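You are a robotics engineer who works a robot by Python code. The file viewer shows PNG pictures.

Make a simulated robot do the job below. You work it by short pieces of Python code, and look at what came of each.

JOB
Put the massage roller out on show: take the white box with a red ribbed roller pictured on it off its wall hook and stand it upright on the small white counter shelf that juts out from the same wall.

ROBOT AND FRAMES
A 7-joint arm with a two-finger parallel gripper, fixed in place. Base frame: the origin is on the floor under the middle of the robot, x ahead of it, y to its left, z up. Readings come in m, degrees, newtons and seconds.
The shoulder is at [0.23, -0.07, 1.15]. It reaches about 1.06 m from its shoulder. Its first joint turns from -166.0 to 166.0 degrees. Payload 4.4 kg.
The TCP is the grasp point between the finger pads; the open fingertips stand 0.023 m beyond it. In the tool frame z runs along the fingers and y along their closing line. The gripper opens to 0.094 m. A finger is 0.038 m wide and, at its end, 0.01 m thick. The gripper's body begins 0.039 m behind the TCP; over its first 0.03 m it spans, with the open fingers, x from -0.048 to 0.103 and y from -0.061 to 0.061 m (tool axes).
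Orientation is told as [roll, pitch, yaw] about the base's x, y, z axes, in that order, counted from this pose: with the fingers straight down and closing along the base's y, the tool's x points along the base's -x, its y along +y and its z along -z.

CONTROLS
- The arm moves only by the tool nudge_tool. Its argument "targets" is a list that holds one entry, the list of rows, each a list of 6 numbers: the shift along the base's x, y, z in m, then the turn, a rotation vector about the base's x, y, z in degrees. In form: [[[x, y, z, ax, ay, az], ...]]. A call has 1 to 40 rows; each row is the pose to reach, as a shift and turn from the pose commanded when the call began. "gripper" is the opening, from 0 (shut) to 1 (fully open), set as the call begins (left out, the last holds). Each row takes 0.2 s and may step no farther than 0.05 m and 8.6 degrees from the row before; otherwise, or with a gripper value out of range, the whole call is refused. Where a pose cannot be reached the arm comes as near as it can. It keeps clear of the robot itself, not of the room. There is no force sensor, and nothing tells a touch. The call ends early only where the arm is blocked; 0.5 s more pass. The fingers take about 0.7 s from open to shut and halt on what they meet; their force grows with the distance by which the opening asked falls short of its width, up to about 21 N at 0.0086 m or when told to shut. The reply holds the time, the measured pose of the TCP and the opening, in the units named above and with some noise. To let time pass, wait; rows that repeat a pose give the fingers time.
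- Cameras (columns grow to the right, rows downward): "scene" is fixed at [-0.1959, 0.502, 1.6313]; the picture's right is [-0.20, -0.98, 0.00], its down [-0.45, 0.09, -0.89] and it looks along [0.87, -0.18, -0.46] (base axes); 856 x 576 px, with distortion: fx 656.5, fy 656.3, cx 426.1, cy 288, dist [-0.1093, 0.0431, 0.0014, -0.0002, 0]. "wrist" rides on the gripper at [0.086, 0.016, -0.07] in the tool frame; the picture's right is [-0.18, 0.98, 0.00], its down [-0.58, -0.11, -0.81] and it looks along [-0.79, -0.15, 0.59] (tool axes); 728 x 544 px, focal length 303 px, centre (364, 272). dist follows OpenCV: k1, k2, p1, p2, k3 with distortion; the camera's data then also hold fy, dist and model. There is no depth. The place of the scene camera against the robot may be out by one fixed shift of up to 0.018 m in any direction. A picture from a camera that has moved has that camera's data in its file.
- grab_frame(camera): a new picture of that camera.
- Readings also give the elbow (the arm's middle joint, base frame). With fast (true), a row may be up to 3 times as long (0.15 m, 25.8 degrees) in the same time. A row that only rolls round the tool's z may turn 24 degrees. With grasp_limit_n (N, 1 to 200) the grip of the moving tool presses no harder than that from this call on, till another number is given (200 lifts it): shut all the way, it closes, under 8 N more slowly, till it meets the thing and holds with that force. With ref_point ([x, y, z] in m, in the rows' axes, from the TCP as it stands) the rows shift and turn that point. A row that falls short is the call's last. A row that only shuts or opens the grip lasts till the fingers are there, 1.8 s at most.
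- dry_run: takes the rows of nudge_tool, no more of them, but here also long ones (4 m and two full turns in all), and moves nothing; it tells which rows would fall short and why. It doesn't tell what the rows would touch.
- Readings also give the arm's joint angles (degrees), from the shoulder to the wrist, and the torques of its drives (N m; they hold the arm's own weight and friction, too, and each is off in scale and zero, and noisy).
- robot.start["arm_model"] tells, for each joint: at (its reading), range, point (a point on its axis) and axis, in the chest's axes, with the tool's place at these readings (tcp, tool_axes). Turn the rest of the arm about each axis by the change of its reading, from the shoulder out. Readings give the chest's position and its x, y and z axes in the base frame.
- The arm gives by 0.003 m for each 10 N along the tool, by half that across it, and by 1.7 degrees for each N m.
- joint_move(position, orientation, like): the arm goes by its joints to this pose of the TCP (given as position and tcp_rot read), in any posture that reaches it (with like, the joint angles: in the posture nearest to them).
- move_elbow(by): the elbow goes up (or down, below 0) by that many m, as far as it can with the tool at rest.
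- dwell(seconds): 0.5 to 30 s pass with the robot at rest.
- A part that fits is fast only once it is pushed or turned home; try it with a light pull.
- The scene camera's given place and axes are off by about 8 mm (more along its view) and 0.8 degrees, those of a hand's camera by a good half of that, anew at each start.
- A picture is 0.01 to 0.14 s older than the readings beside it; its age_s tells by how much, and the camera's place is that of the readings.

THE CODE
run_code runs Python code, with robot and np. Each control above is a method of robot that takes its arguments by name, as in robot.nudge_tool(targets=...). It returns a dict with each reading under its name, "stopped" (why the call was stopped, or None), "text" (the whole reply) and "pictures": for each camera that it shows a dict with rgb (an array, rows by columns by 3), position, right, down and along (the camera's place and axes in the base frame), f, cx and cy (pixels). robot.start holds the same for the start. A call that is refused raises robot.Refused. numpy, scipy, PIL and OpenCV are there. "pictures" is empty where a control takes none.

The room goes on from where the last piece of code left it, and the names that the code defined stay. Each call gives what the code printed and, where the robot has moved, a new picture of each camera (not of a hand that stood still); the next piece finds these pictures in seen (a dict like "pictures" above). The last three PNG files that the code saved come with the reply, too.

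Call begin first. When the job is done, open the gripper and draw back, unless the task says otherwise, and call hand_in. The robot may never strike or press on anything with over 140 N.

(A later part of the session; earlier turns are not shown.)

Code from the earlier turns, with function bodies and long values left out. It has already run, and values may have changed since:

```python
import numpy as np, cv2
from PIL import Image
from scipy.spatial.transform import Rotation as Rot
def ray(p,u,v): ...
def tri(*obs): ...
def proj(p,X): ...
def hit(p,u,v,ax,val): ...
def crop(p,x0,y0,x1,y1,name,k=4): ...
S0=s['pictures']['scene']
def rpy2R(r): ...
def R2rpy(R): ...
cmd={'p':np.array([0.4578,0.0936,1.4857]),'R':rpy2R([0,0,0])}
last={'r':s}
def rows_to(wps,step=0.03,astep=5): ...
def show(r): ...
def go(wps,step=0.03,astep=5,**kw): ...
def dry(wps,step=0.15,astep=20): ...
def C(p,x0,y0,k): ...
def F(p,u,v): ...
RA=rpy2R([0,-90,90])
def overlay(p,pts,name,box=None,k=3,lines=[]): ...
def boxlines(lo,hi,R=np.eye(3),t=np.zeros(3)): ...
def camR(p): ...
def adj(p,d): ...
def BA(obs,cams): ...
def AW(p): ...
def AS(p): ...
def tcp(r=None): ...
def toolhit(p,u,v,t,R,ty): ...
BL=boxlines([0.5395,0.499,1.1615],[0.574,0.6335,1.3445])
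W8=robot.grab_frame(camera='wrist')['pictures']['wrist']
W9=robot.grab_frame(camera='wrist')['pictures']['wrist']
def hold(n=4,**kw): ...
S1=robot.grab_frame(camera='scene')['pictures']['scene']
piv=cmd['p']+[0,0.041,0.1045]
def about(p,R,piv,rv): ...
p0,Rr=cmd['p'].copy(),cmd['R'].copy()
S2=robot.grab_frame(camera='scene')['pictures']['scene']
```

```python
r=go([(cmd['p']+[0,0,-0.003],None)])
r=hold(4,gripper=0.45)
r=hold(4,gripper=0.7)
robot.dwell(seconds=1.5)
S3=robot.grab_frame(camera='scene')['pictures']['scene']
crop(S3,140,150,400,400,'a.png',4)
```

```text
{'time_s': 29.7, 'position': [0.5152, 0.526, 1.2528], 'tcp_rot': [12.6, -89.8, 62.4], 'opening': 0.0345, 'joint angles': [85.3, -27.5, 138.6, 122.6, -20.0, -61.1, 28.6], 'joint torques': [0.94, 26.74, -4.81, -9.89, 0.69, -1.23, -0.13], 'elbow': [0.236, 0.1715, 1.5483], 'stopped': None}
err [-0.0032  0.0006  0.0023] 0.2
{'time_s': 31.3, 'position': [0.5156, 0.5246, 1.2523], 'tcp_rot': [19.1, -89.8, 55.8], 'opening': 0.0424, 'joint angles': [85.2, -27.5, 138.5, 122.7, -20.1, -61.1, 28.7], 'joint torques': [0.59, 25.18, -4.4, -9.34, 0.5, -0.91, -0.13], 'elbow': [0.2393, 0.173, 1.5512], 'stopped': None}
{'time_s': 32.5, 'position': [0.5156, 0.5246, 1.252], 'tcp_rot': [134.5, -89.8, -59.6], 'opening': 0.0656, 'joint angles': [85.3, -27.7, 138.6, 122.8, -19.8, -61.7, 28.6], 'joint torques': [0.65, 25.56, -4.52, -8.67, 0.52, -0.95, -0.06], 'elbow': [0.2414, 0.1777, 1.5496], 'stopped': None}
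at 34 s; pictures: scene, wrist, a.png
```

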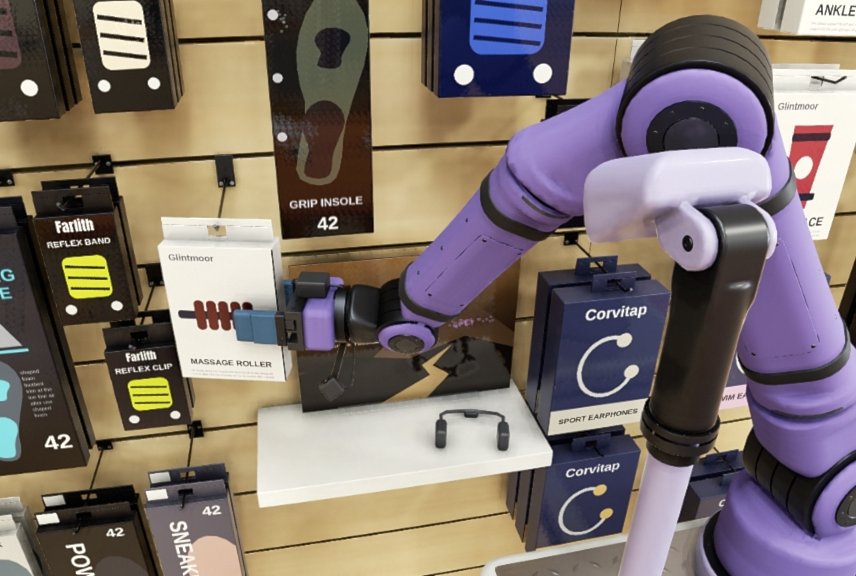

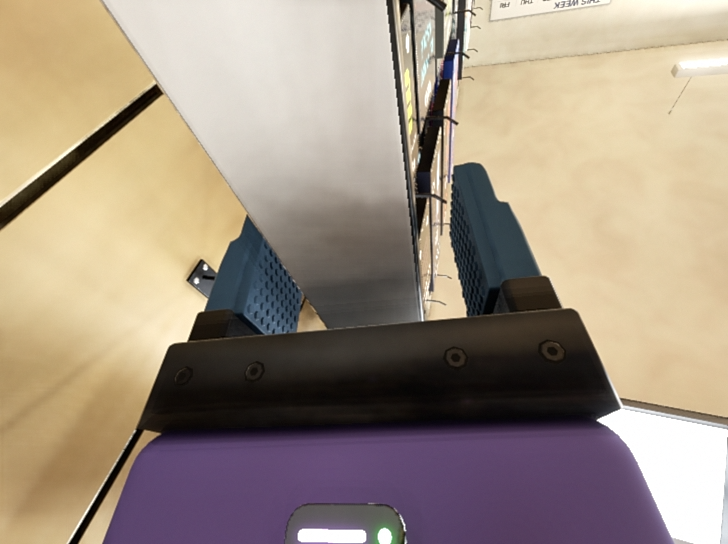

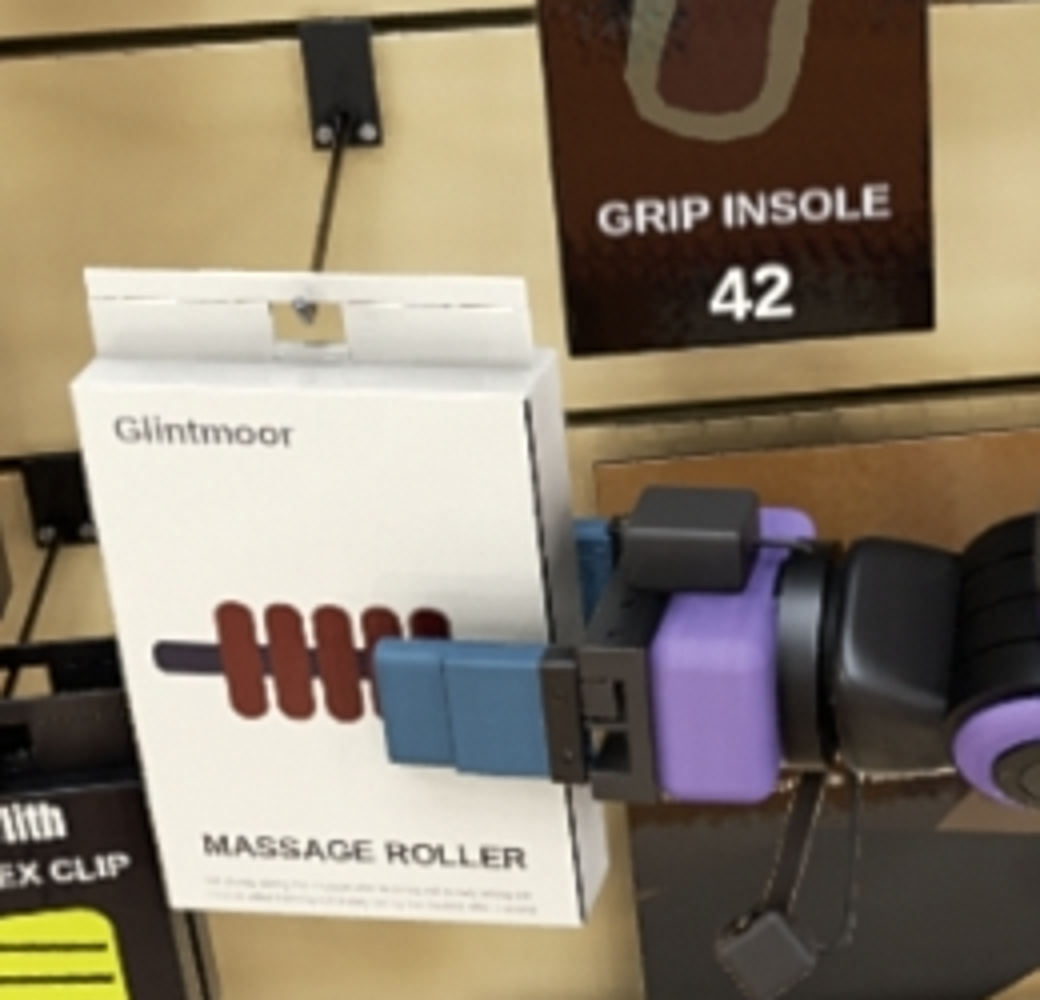

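```python
def samp(lo,hi,n=7): return np.array(np.meshgrid(*[np.linspace(a,b,n) for a,b in zip(lo,hi)])).reshape(3,-1).T
G=np.vstack([samp([-0.027,-0.064,-0.105],[0.027,0.064,-0.039]),samp([-0.049,-0.018,-0.082],[-0.027,0.018,-0.043]),samp([-0.019,-0.05,-0.039],[0.019,0.05,0.023]),samp([-0.038,-0.038,-0.15],[0.038,0.038,-0.1]),samp([-0.05,-0.05,-0.22],[0.05,0.05,-0.135])])
def clr(p,R,lo=(0.544,0.381,1.332),hi=(0.70,0.494,1.7)):
    X=G@R.T+p;d=np.maximum(np.maximum(np.array(lo)-X,X-np.array(hi)),0);return round(float(np.linalg.norm(d,axis=1).min()),4)
t,R=tcp();print(t,clr(t,R))
t2=t+[0,0,0.044];print(clr(t2,R))
pv=np.array([0.526,0.565,1.357])
for dx,dz,yaw,roll in [(0,0.004,5,3),(-0.005,0.0045,8,6),(-0.018,0.0135,8,8),(-0.03,0.018,8,8)]:
    a,b=about(t2,R,pv,[0,0,-yaw]);a,b=about(a,b,pv,[0,roll,0]);print(dx,dz,(a-t2).round(3),clr(a+[dx,0,dz],b))
r=go([(cmd['p']+[0.001,0,0.044],None)],step=0.008)
r=hold(3,gripper=0.47)
r=hold(6,gripper=0.0,grasp_limit_n=20)
S4=robot.grab_frame(camera='scene')['pictures']['scene']
crop(S4,140,150,400,400,'a.png',4)
```

```text
[0.5156 0.5246 1.252 ] 0.034
0.0092
0 0.004 [-0.007  0.001  0.001] 0.0064
-0.005 0.0045 [-0.012  0.002  0.002] 0.0075
-0.018 0.0135 [-0.014  0.002  0.003] 0.0134
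-0.03 0.018 [-0.014  0.002  0.003] 0.0254
{'time_s': 35.7, 'position': [0.5166, 0.5271, 1.2957], 'tcp_rot': [128.1, -89.8, -53.1], 'opening': 0.0656, 'joint angles': [79.5, -25.1, 131.4, 120.8, -23.0, -57.1, 32.9], 'joint torques': [0.8, 23.61, -4.89, -9.68, 0.55, -0.96, -0.17], 'elbow': [0.22, 0.1532, 1.5602], 'stopped': None}
err [-0.0028  0.0017  0.0012] 0.2
{'time_s': 36.8, 'position': [0.5169, 0.5268, 1.296], 'tcp_rot': [97.5, -89.7, -22.5], 'opening': 0.0445, 'joint angles': [79.5, -25.0, 131.4, 120.8, -23.1, -56.9, 33.0], 'joint torques': [0.6, 23.1, -4.91, -9.73, 0.56, -0.92, -0.17], 'elbow': [0.2201, 0.1552, 1.5609], 'stopped': None}
{'time_s': 38.4, 'position': [0.5168, 0.5267, 1.2961], 'tcp_rot': [-95.0, -89.8, 170.1], 'opening': 0.0347, 'joint angles': [79.4, -25.0, 131.3, 120.8, -23.3, -56.9, 32.8], 'joint torques': [0.95, 23.41, -5.29, -9.59, 0.69, -0.7, -0.04], 'elbow': [0.2201, 0.1552, 1.5609], 'stopped': None}
at 38 s; pictures: scene, wrist, a.png
```

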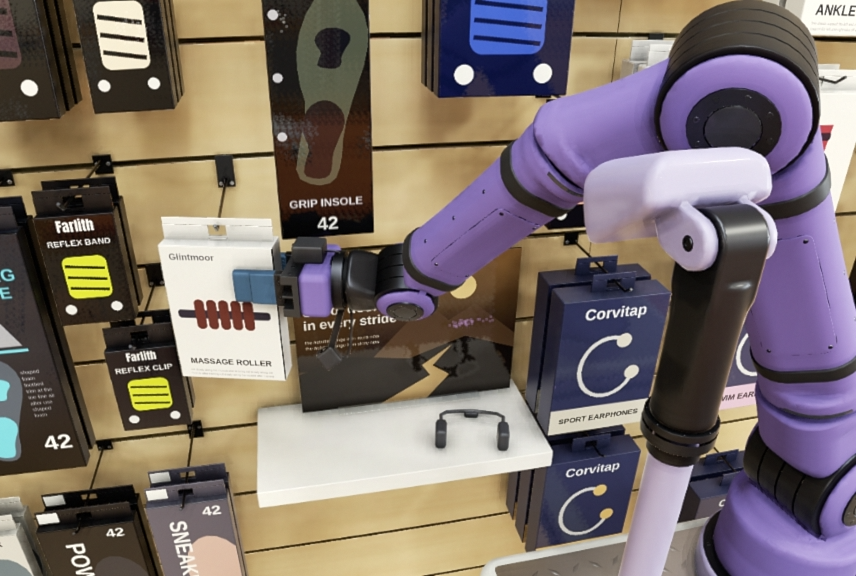

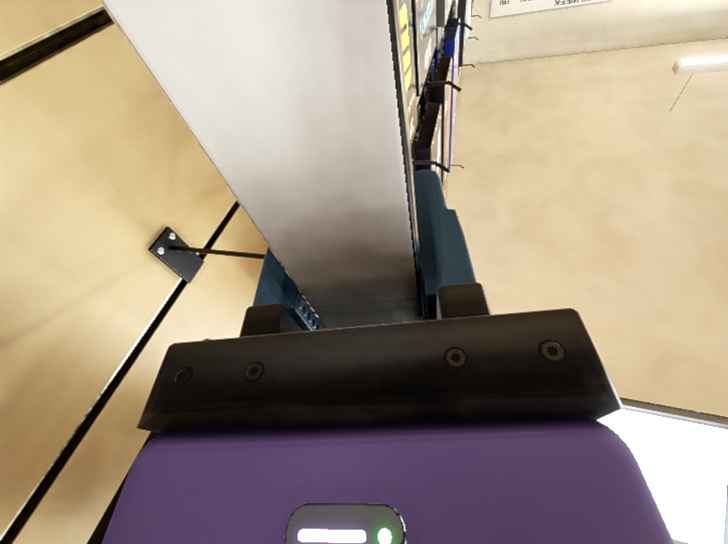

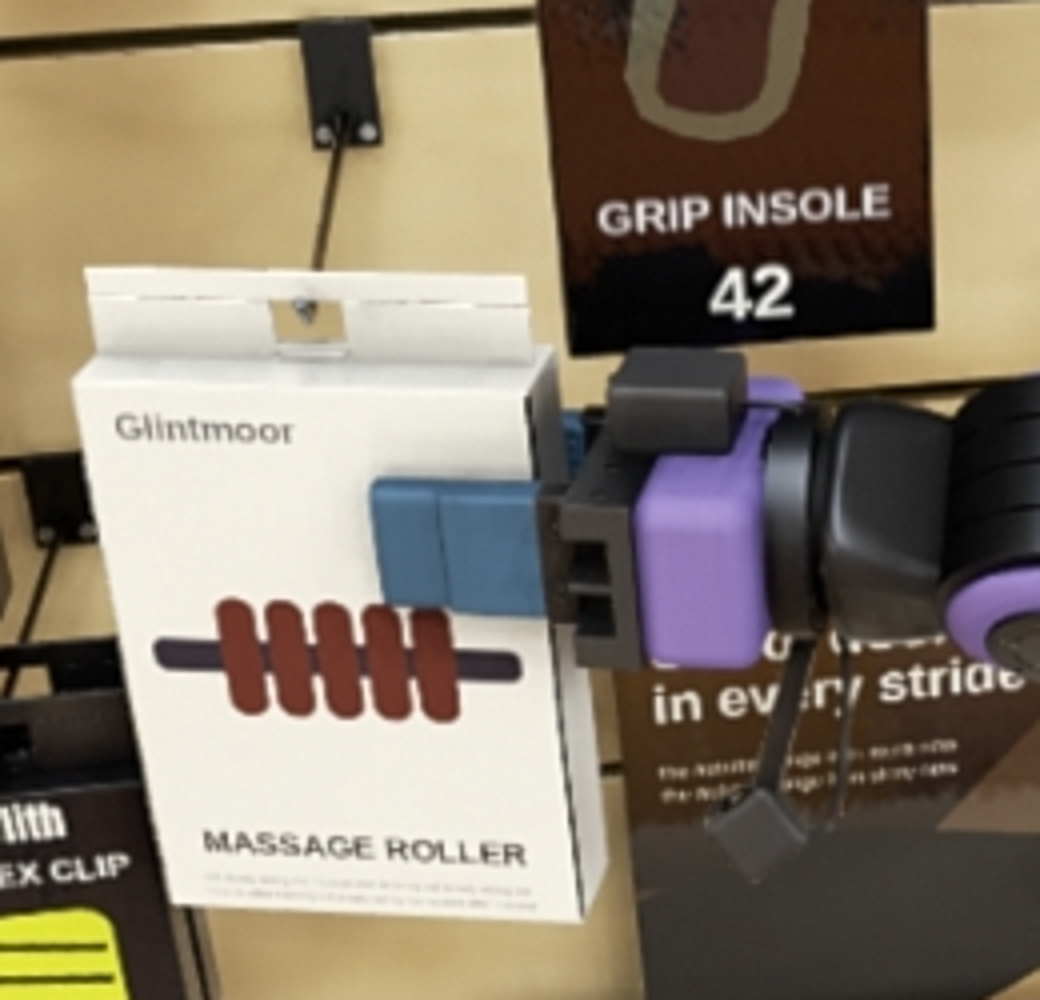

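```python
tg,Rg=tcp(); pc,Rc=cmd['p'].copy(),cmd['R'].copy()
pvc=pc+(pv-tg)
def off(dx,dz,yaw,roll):
    a,b=about(pc,Rc,pvc,[0,0,-yaw]);a,b=about(a,b,pvc,[0,roll,0]);return a+[dx,0,dz],b
r=go([off(0,0.002,2,1),off(0,0.003,4,3),off(-0.002,0.004,6,5),off(-0.005,0.005,7,7),off(-0.008,0.007,7,8),off(-0.011,0.0092,7,8)],step=0.003,astep=1.5)
S5=robot.grab_frame(camera='scene')['pictures']['scene']
crop(S5,170,190,290,280,'a.png',8)
```

```text
{'time_s': 41.3, 'position': [0.4934, 0.5279, 1.3076], 'tcp_rot': [68.1, -81.8, 0.0], 'opening': 0.0347, 'joint angles': [71.3, -21.8, 128.7, 121.7, -12.7, -46.1, 33.0], 'joint torques': [0.15, 22.47, -5.21, -11.12, 0.52, -1.2, -0.13], 'elbow': [0.1972, 0.1261, 1.5723], 'stopped': None}
err [-0.002   0.0011  0.0014] 0.22
at 41 s; pictures: scene, wrist, a.png
```

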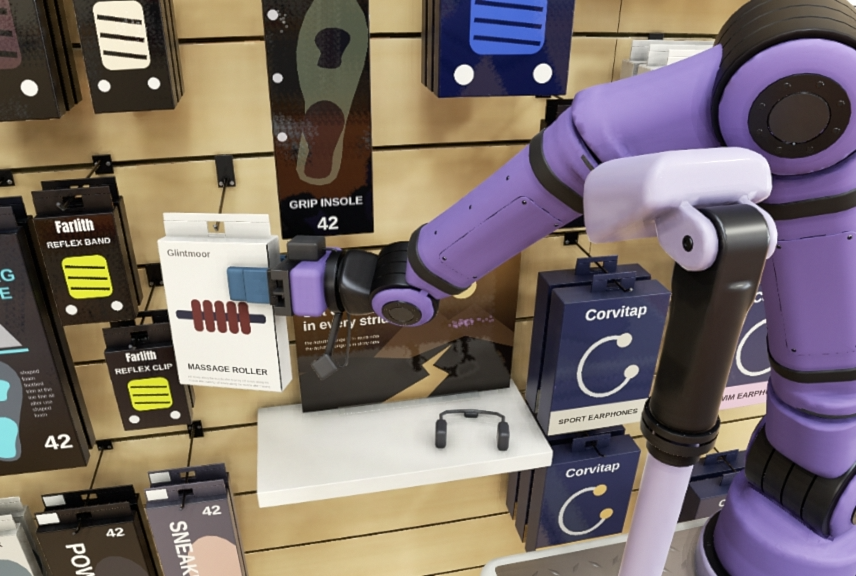

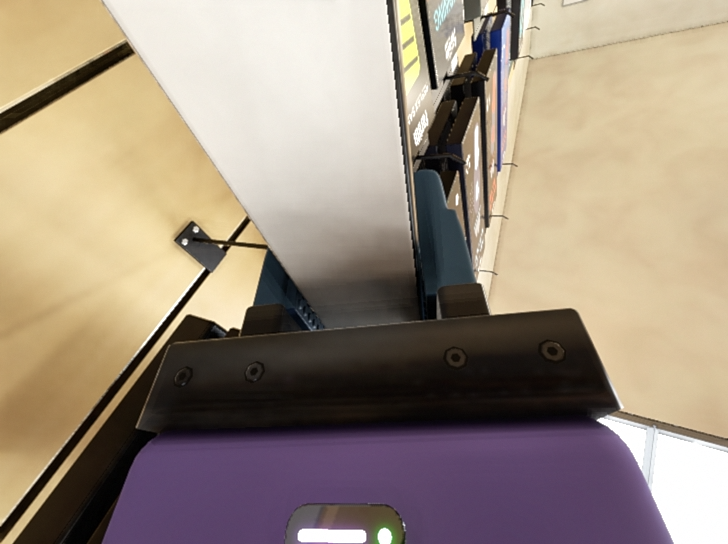

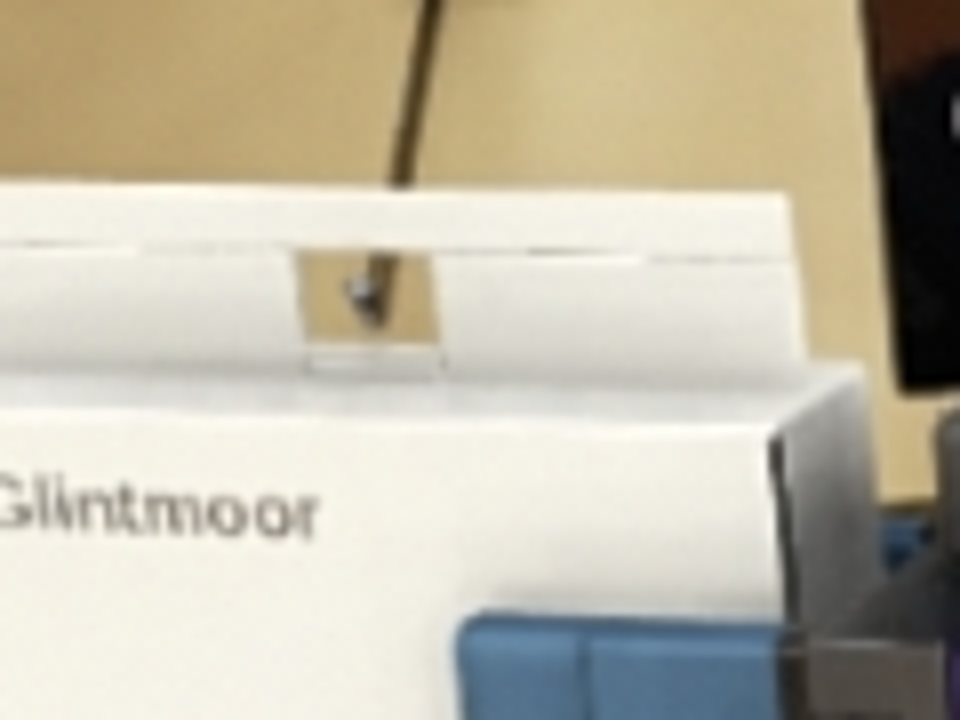

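```python
r=go([off(-0.018,0.013,7,8),off(-0.026,0.017,7,8),off(-0.04,0.019,7,8)],step=0.003,astep=1.5)
S6=robot.grab_frame(camera='scene')['pictures']['scene']
crop(S6,170,190,290,280,'a.png',8)
```

```text
{'time_s': 43.7, 'position': [0.4649, 0.5294, 1.3176], 'tcp_rot': [68.2, -81.8, -0.3], 'opening': 0.0347, 'joint angles': [66.0, -19.8, 127.0, 122.7, -8.6, -43.8, 29.3], 'joint torques': [0.28, 20.65, -4.84, -11.3, 0.4, -1.27, -0.16], 'elbow': [0.1877, 0.1089, 1.5821], 'stopped': None}
err [-0.0015  0.0026  0.0016] 0.23
at 44 s; pictures: scene, wrist, a.png
```

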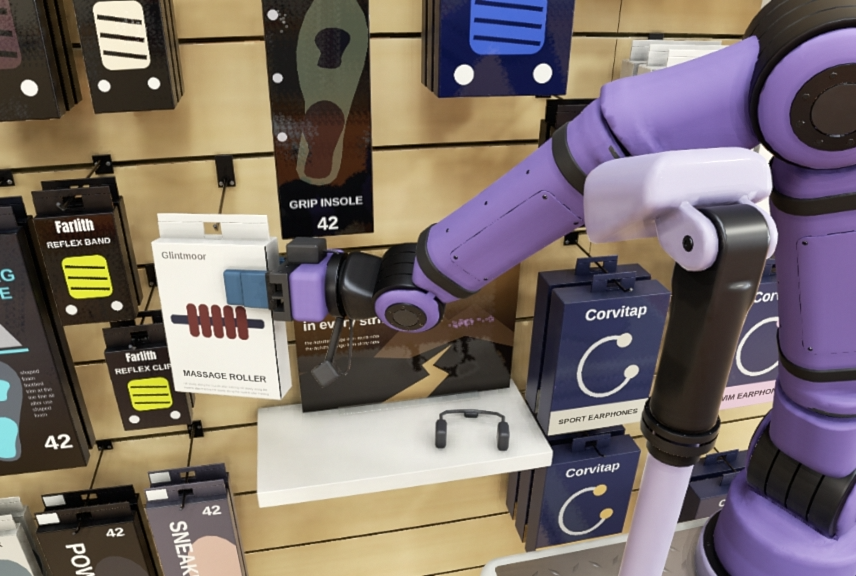

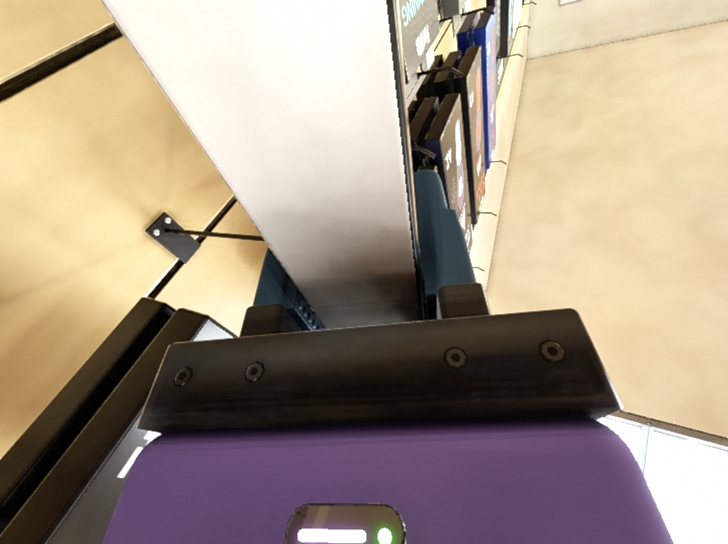

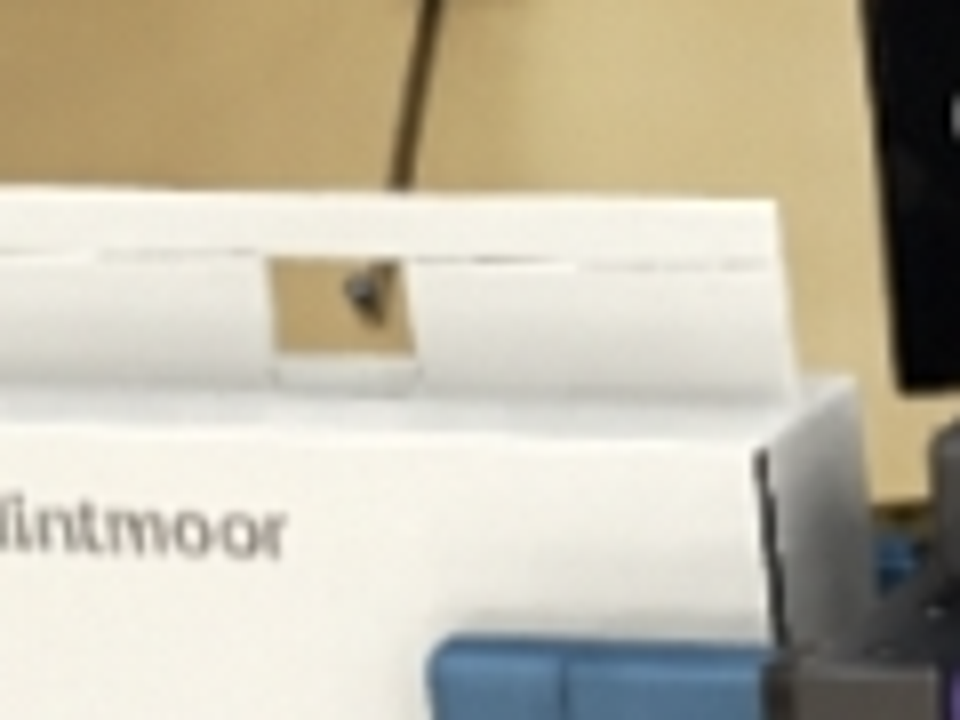

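```python
r=go([(cmd['p']+[-0.03,0,0],None),([0.42,0.50,1.28],RA)],step=0.012,astep=3)
dry([([0.43,0.435,1.15],RA),([0.58,0.435,1.15],RA),([0.58,0.435,1.098],RA)])
S7=robot.grab_frame(camera='scene')['pictures']['scene'];t7,R7=tcp()
# box in the tool frame, from the grasp
Mz=Rot.from_euler('z',-15,degrees=True).as_matrix()
def boxL(t,R,dz=-0.026,top=-0.0484,bot=0.1345):
    return boxlines([top,-0.0175,dz],[bot,0.0175,dz+0.1345],R,t)
overlay(AS(S7),[],'a.png',(140,200,420,480),4,boxL(t7,R7))
```

```text
{'time_s': 46.4, 'position': [0.4178, 0.5001, 1.2828], 'tcp_rot': [-172.0, -89.9, -97.9], 'opening': 0.0347, 'joint angles': [70.7, -21.5, 128.1, 129.4, -32.0, -66.5, 33.3], 'joint torques': [0.58, 21.08, -4.5, -10.0, 0.72, -1.25, -0.14], 'elbow': [0.1984, 0.126, 1.5751], 'stopped': None}
err [-0.0022  0.0001  0.0028] 0.14
every row is in reach
at 46 s; pictures: scene, wrist, a.png
```

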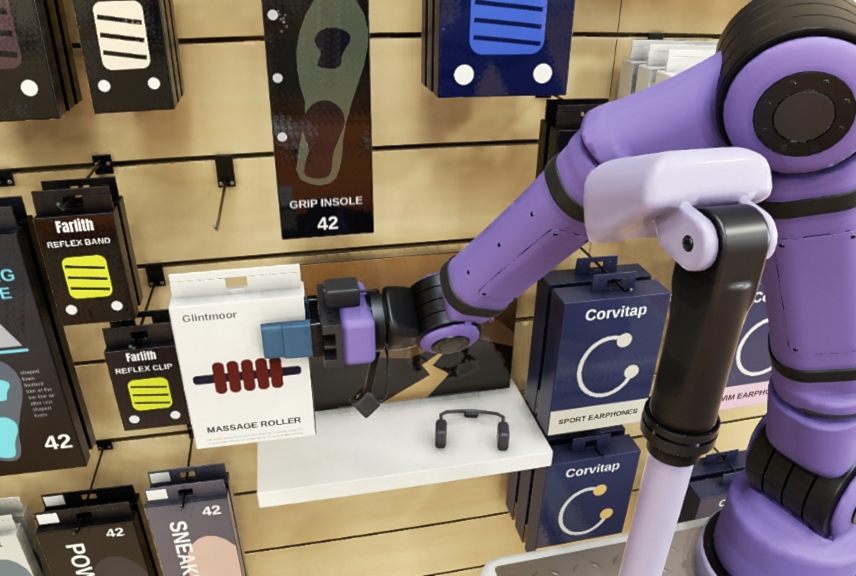

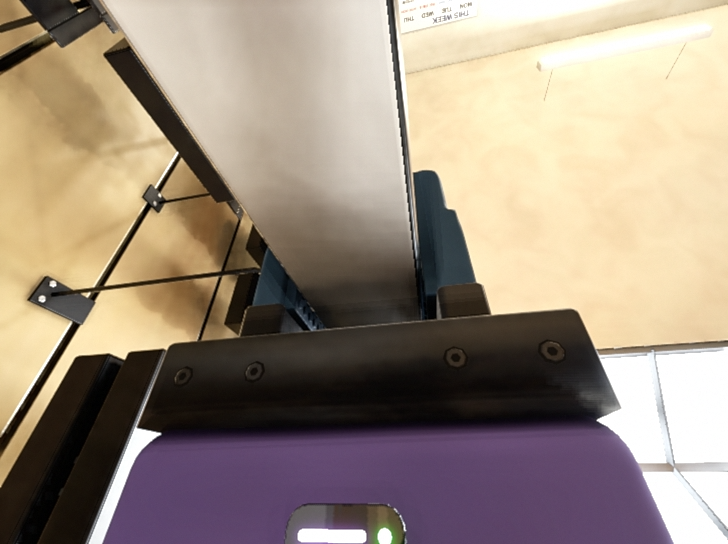

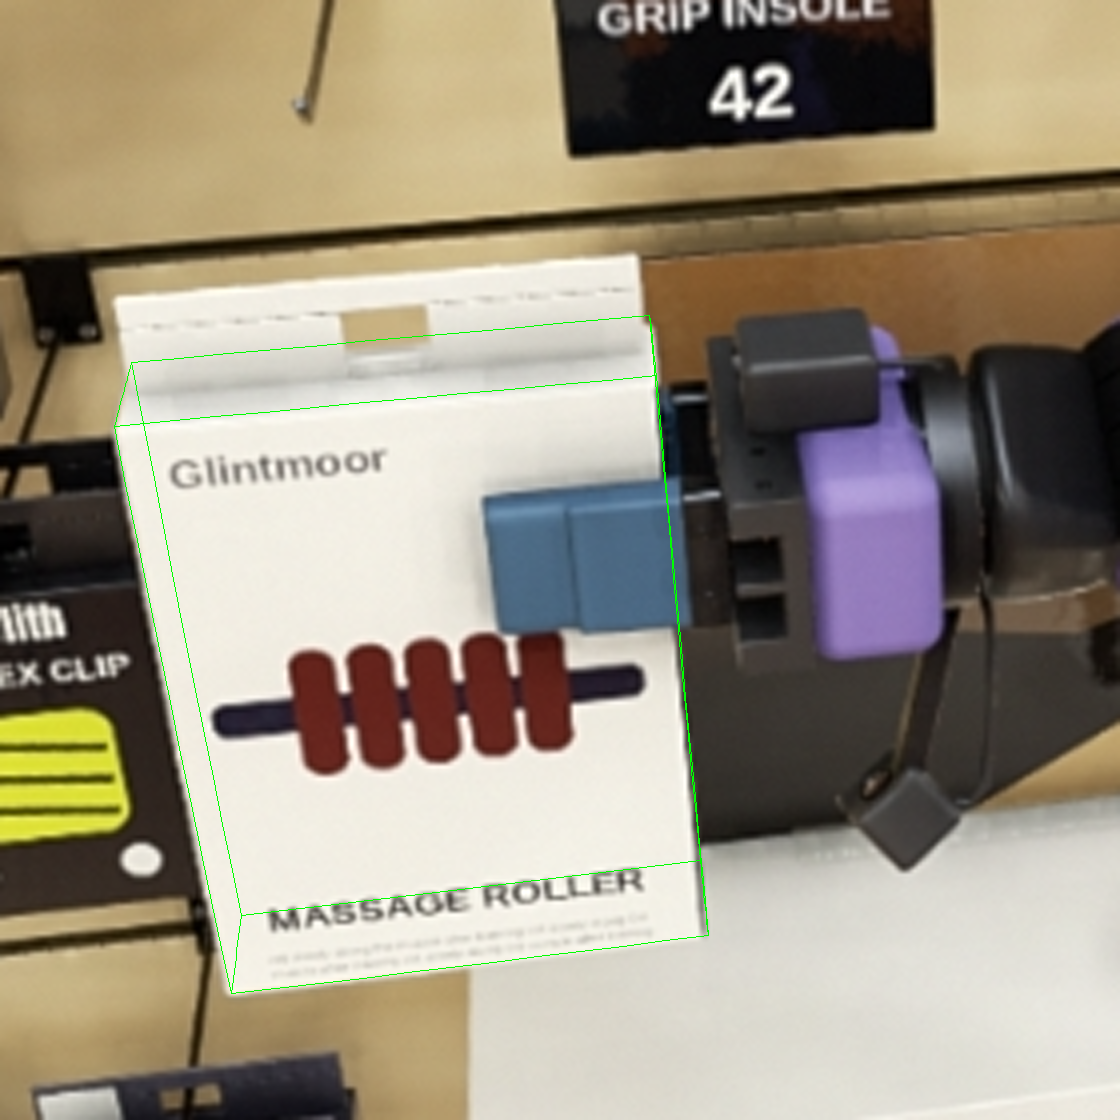

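```python
SS=AS(S0)
for n,X,Y in [('FL',97,958),('FR',1130,805),('BL',98,660),('BR',985,556),('foot L',388,682),('foot R',875,622),('earL',737,795),('earR',955,803)]:
    print(n,hit(SS,230+X/3.5,220+Y/3.5,2,0.965))
r=go([([0.47,0.44,1.19],RA),([0.58,0.435,1.14],RA)],step=0.015)
S8=robot.grab_frame(camera='scene')['pictures']['scene'];t8,R8=tcp()
overlay(AS(S8),[],'a.png',(240,260,540,520),4,boxL(t8,R8))
```

```text
FL [0.5085 0.5651 0.965 ]
FR [0.5108 0.122  0.965 ]
BL [0.7073 0.5662 0.965 ]
BR [0.7041 0.1242 0.965 ]
foot L [0.6638 0.4316 0.965 ]
foot R [0.6624 0.1946 0.965 ]
earL [0.5538 0.2891 0.965 ]
earR [0.5287 0.1968 0.965 ]
{'time_s': 50.2, 'position': [0.5786, 0.4352, 1.1393], 'tcp_rot': [-177.7, -89.9, -92.3], 'opening': 0.0347, 'joint angles': [96.9, -46.1, 130.6, 125.9, -37.2, -97.5, 37.5], 'joint torques': [0.07, 30.95, -7.44, -5.71, 1.11, -1.09, -0.18], 'elbow': [0.303, 0.2805, 1.4535], 'stopped': None}
err [-0.0014  0.0002 -0.0007] 0.1
at 50 s; pictures: scene, wrist, a.png
```

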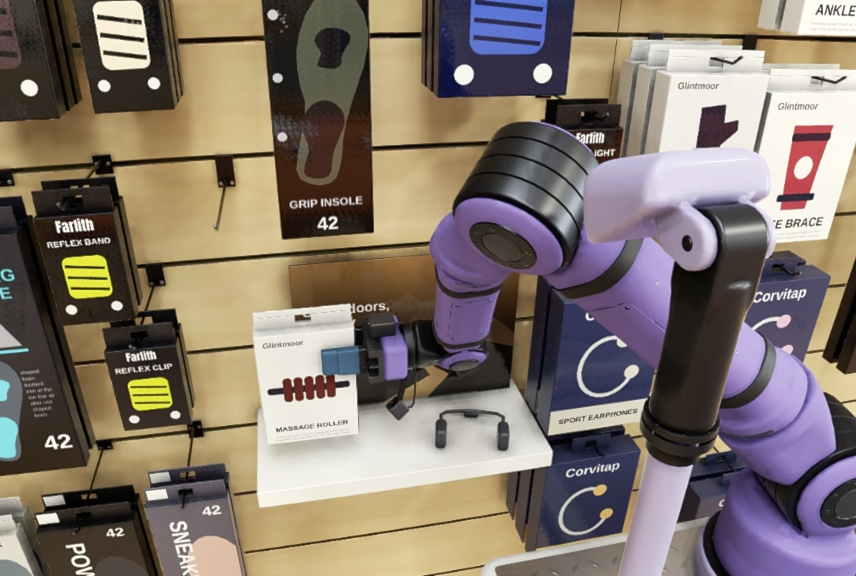

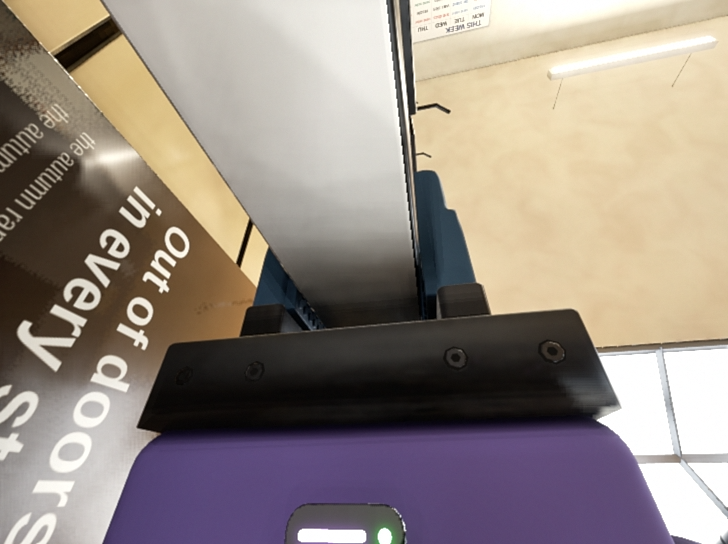

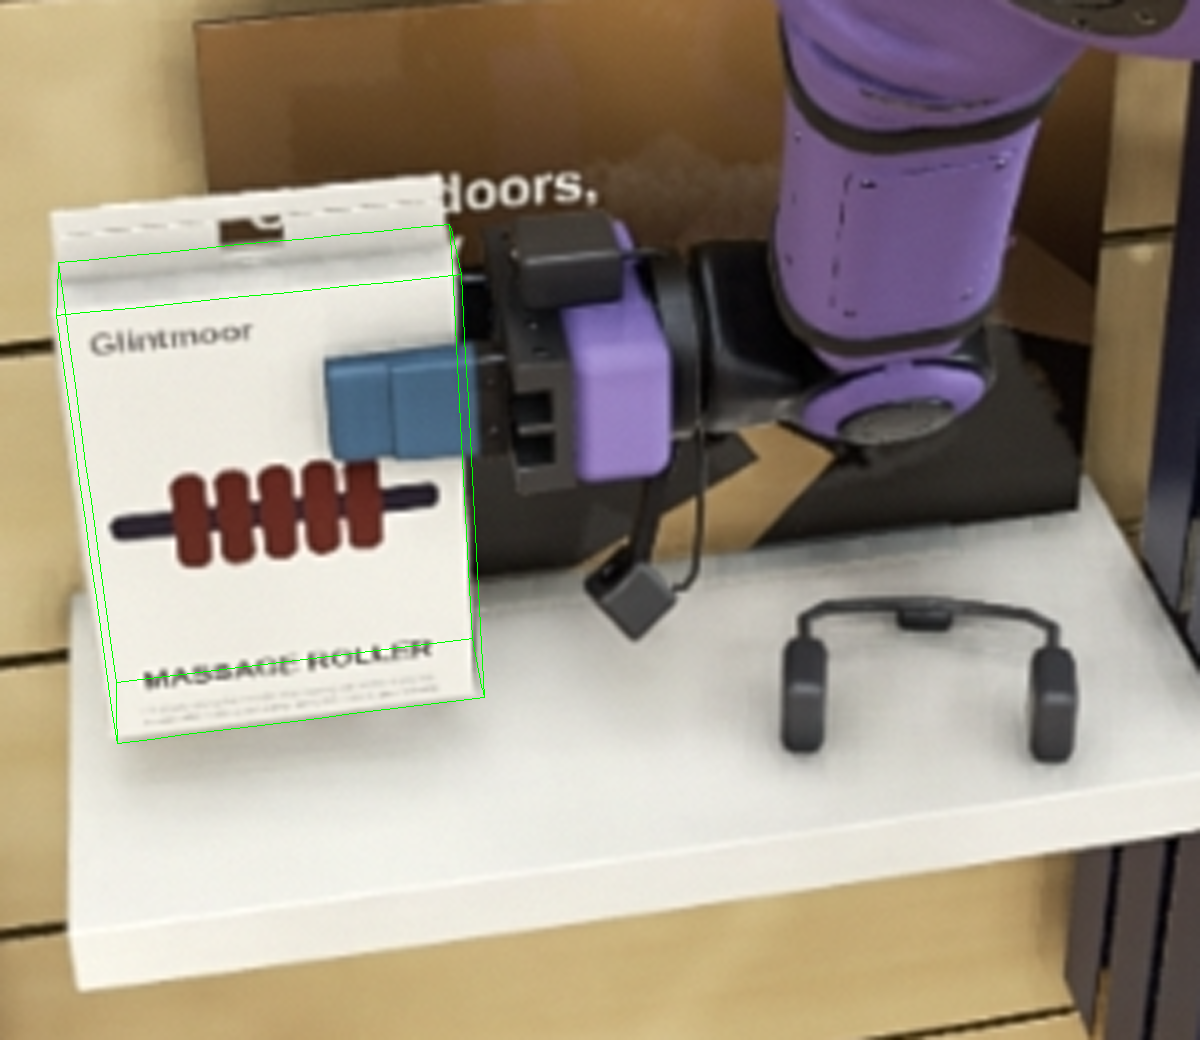

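```python
def gq(p,R=None,step=0.008):
    rows,pp,RR=rows_to([(p,R)],step,3)
    r=robot.nudge_tool(targets=[rows+[rows[-1]]]);cmd['p'],cmd['R']=pp,RR;last['r']=r
    e=Rot.from_matrix(rpy2R(r['tcp_rot'])@RR.T).as_rotvec(degrees=True)
    print(pp.round(4),r['position'],e.round(2),r['joint torques'],r['stopped']);return r
for z in [1.112,1.107,1.104,1.102,1.100,1.0985]:
    r=gq([0.582,0.433,z])
S9=robot.grab_frame(camera='scene')['pictures']['scene'];t9,R9=tcp()
crop(S9,240,300,480,520,'a.png',5)
```

```text
[0.582 0.433 1.112] [0.5804, 0.4325, 1.1126] [ 0.  -0.  -0.2] [0.51, 31.73, -8.21, -5.07, 1.0, -1.2, -0.19] None
[0.582 0.433 1.107] [0.5804, 0.433, 1.1082] [ 0.  -0.  -0.2] [0.58, 32.82, -7.97, -5.42, 0.88, -1.04, -0.13] None
[0.582 0.433 1.104] [0.5798, 0.4326, 1.1044] [ 0.1  -0.01 -0.1 ] [0.63, 31.28, -8.07, -4.97, 0.79, -1.19, -0.14] None
[0.582 0.433 1.102] [0.5792, 0.4329, 1.1038] [ 0.1  -0.01 -0.1 ] [0.77, 31.82, -8.17, -4.83, 0.87, -1.16, -0.16] None
[0.582 0.433 1.1  ] [0.5785, 0.4334, 1.1009] [ 0.   0.  -0.2] [0.65, 32.31, -8.35, -4.45, 0.78, -1.02, -0.1] None
[0.582  0.433  1.0985] [0.5796, 0.4337, 1.099] [ 0.1 -0.  -0.2] [0.64, 31.72, -7.99, -4.33, 0.89, -1.19, -0.13] None
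at 54 s; pictures: scene, wrist, a.png
```

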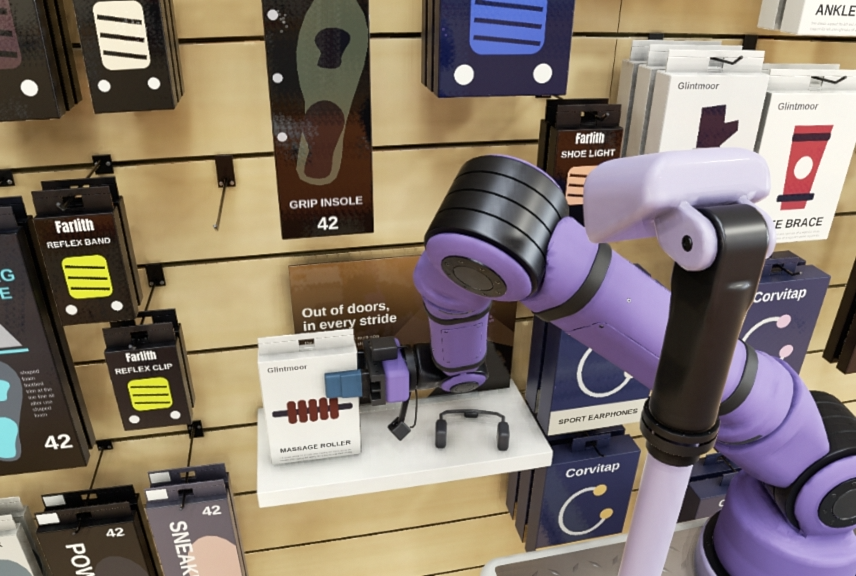

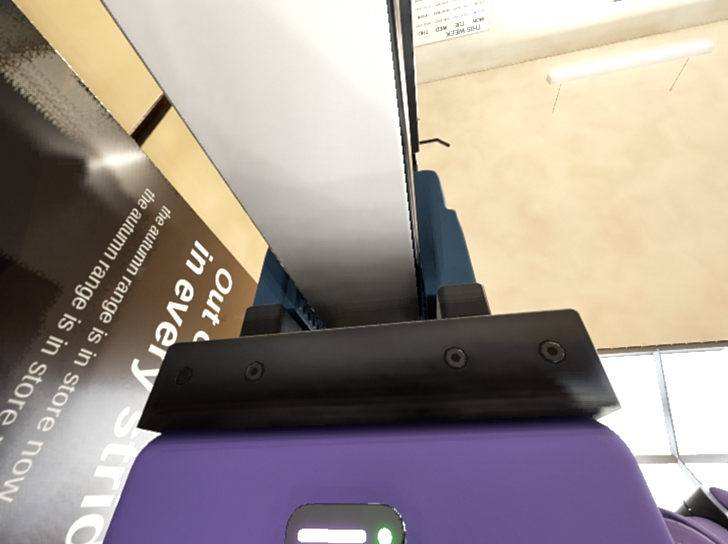

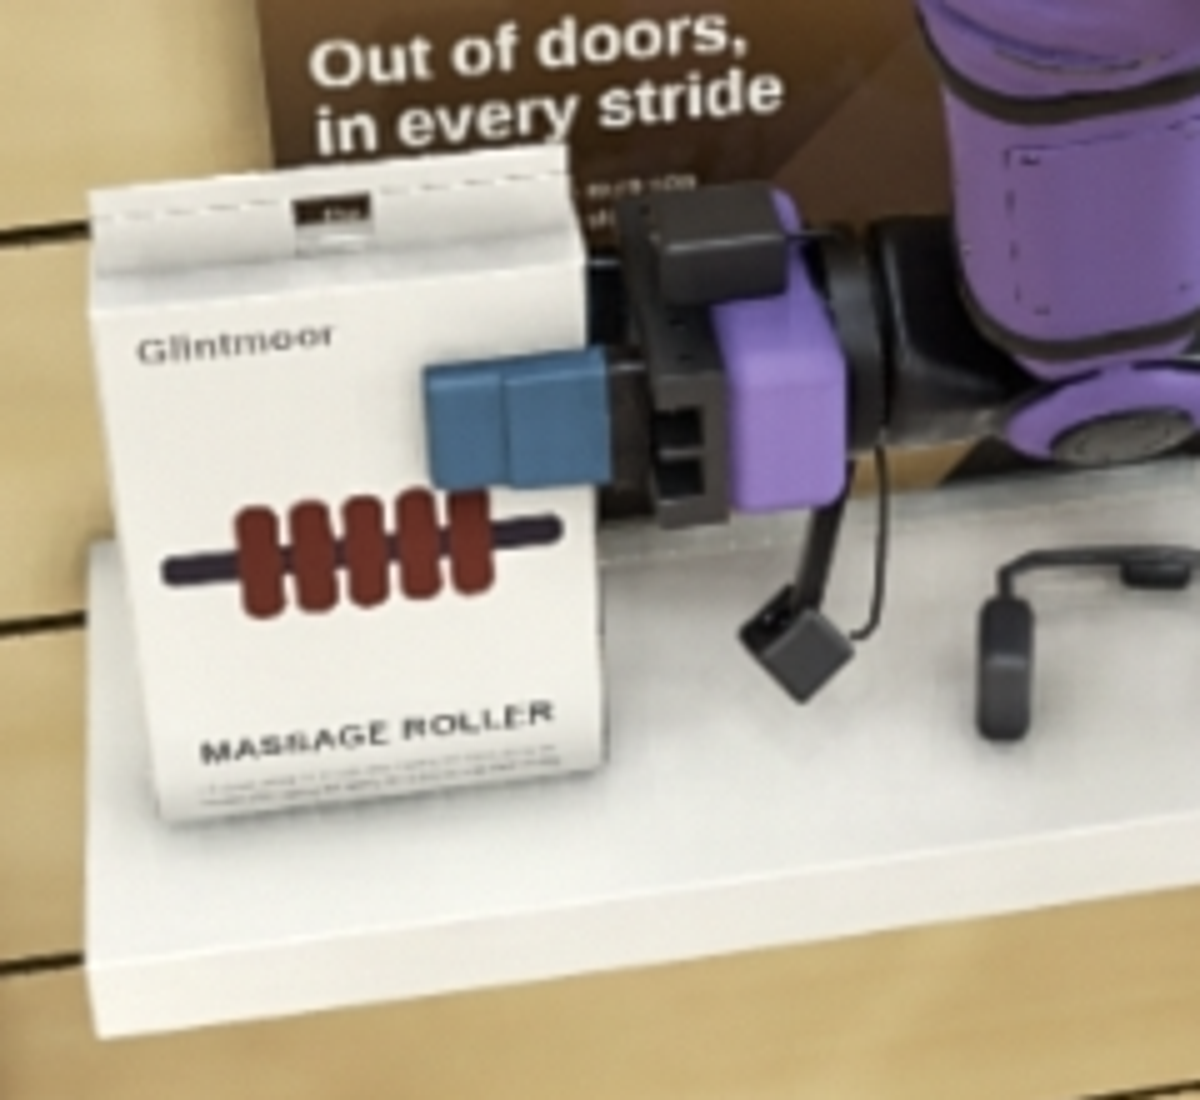

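```python
z=1.0985
for i in range(6):
    z-=0.0015
    r=gq([0.582,0.433,z])
    if r['joint torques'][5]>-0.8: break
S9=robot.grab_frame(camera='scene')['pictures']['scene'];t9,R9=tcp()
crop(S9,240,300,480,520,'a.png',5)
```

```text
[0.582 0.433 1.097] [0.5787, 0.4331, 1.0977] [ 0.   0.  -0.3] [0.56, 31.44, -7.84, -4.44, 0.94, -1.21, -0.19] None
[0.582  0.433  1.0955] [0.5792, 0.4334, 1.0979] [ 0.   0.  -0.1] [0.31, 28.9, -6.94, -3.45, 0.45, -0.21, -0.16] None
at 55 s; pictures: scene, wrist, a.png
```

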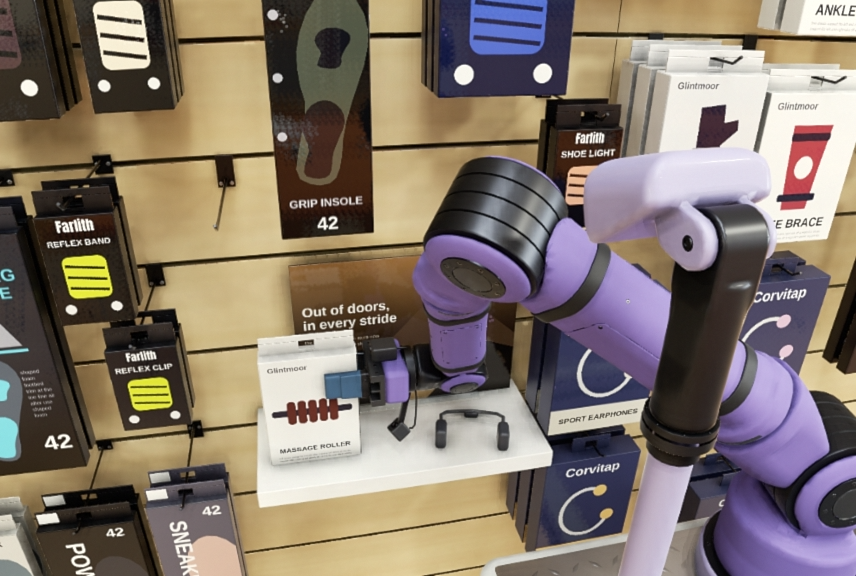

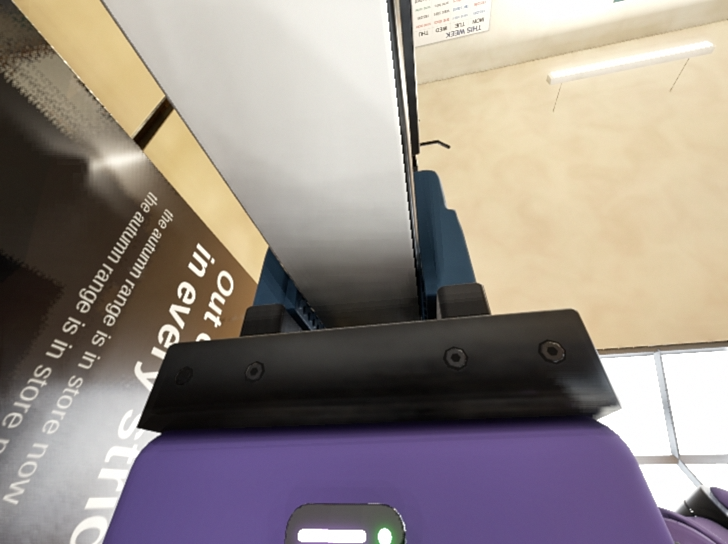

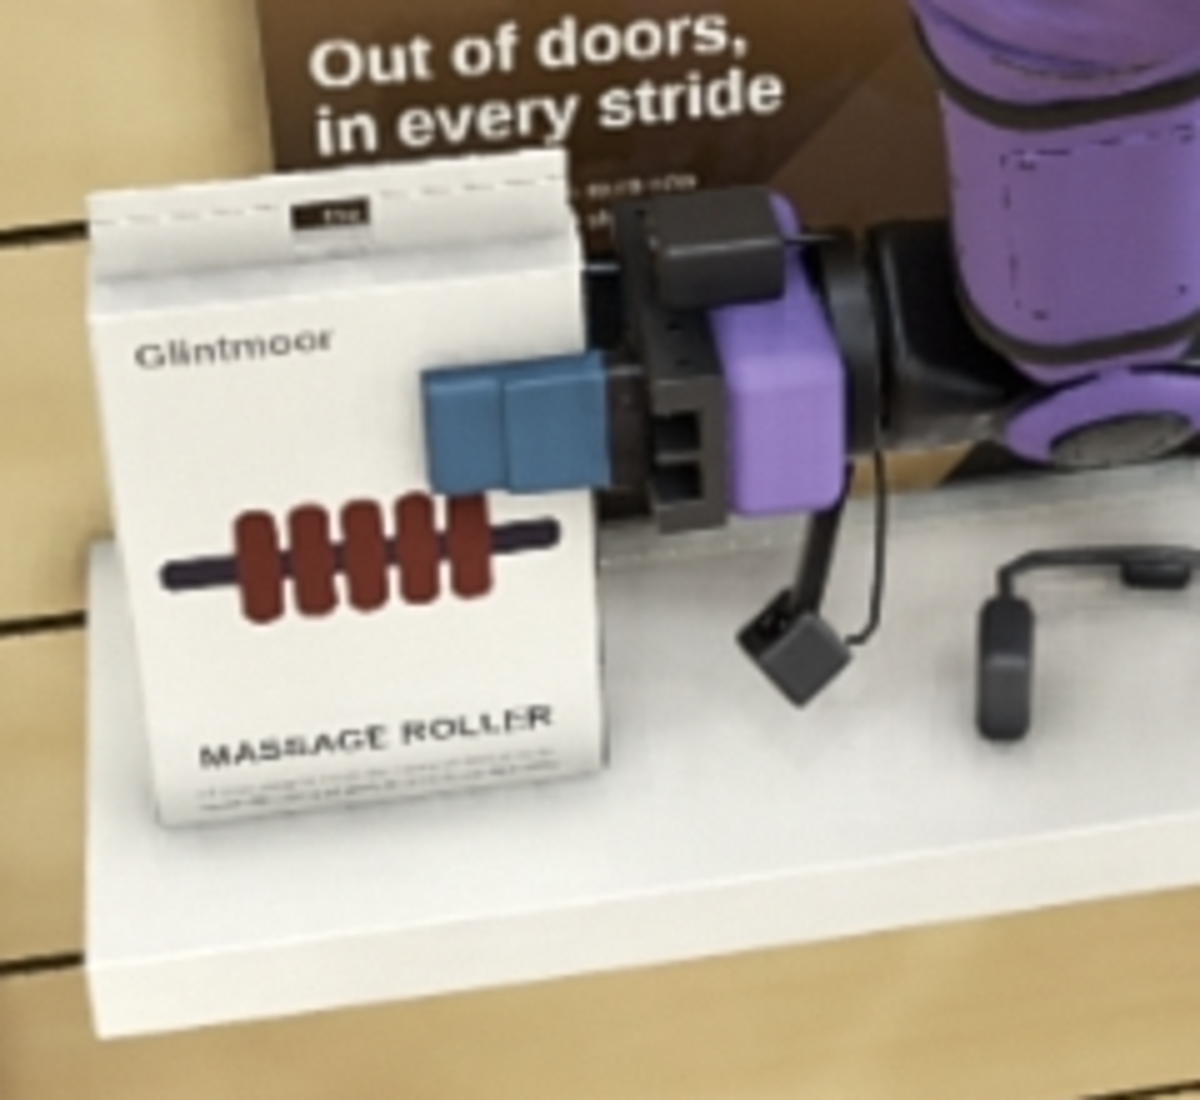

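```python
r=gq([0.582,0.433,1.096])
r=hold(4,gripper=0.42)
r=hold(3,gripper=0.6)
r=hold(3,gripper=0.9)
robot.dwell(seconds=1.0)
S10=robot.grab_frame(camera='scene')['pictures']['scene']
crop(S10,240,300,480,520,'a.png',5)
```

```text
[0.582 0.433 1.096] [0.5792, 0.4335, 1.0979] [ 0.   0.  -0.1] [0.46, 28.68, -6.8, -3.08, 0.41, -0.36, -0.12] None
{'time_s': 56.9, 'position': [0.5787, 0.4334, 1.0961], 'tcp_rot': [67.1, -89.9, 22.8], 'opening': 0.0396, 'joint angles': [98.9, -51.3, 133.2, 125.5, -34.5, -101.1, 35.6], 'joint torques': [0.2, 31.35, -7.92, -4.35, 0.76, -0.85, -0.19], 'elbow': [0.3193, 0.3002, 1.4183], 'stopped': None}
{'time_s': 57.9, 'position': [0.5796, 0.4324, 1.0977], 'tcp_rot': [64.5, -89.8, 25.5], 'opening': 0.0567, 'joint angles': [98.8, -51.2, 133.1, 125.5, -34.6, -101.0, 35.7], 'joint torques': [0.49, 31.04, -7.75, -4.16, 0.7, -0.89, -0.09], 'elbow': [0.3193, 0.3002, 1.4183], 'stopped': None}
{'time_s': 58.9, 'position': [0.5796, 0.4324, 1.0975], 'tcp_rot': [62.5, -89.8, 27.4], 'opening': 0.0842, 'joint angles': [98.8, -51.2, 133.1, 125.5, -34.6, -101.0, 35.8], 'joint torques': [0.22, 31.21, -7.71, -3.92, 0.73, -0.89, -0.14], 'elbow': [0.3193, 0.3002, 1.4183], 'stopped': None}
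at 60 s; pictures: scene, wrist, a.png
```

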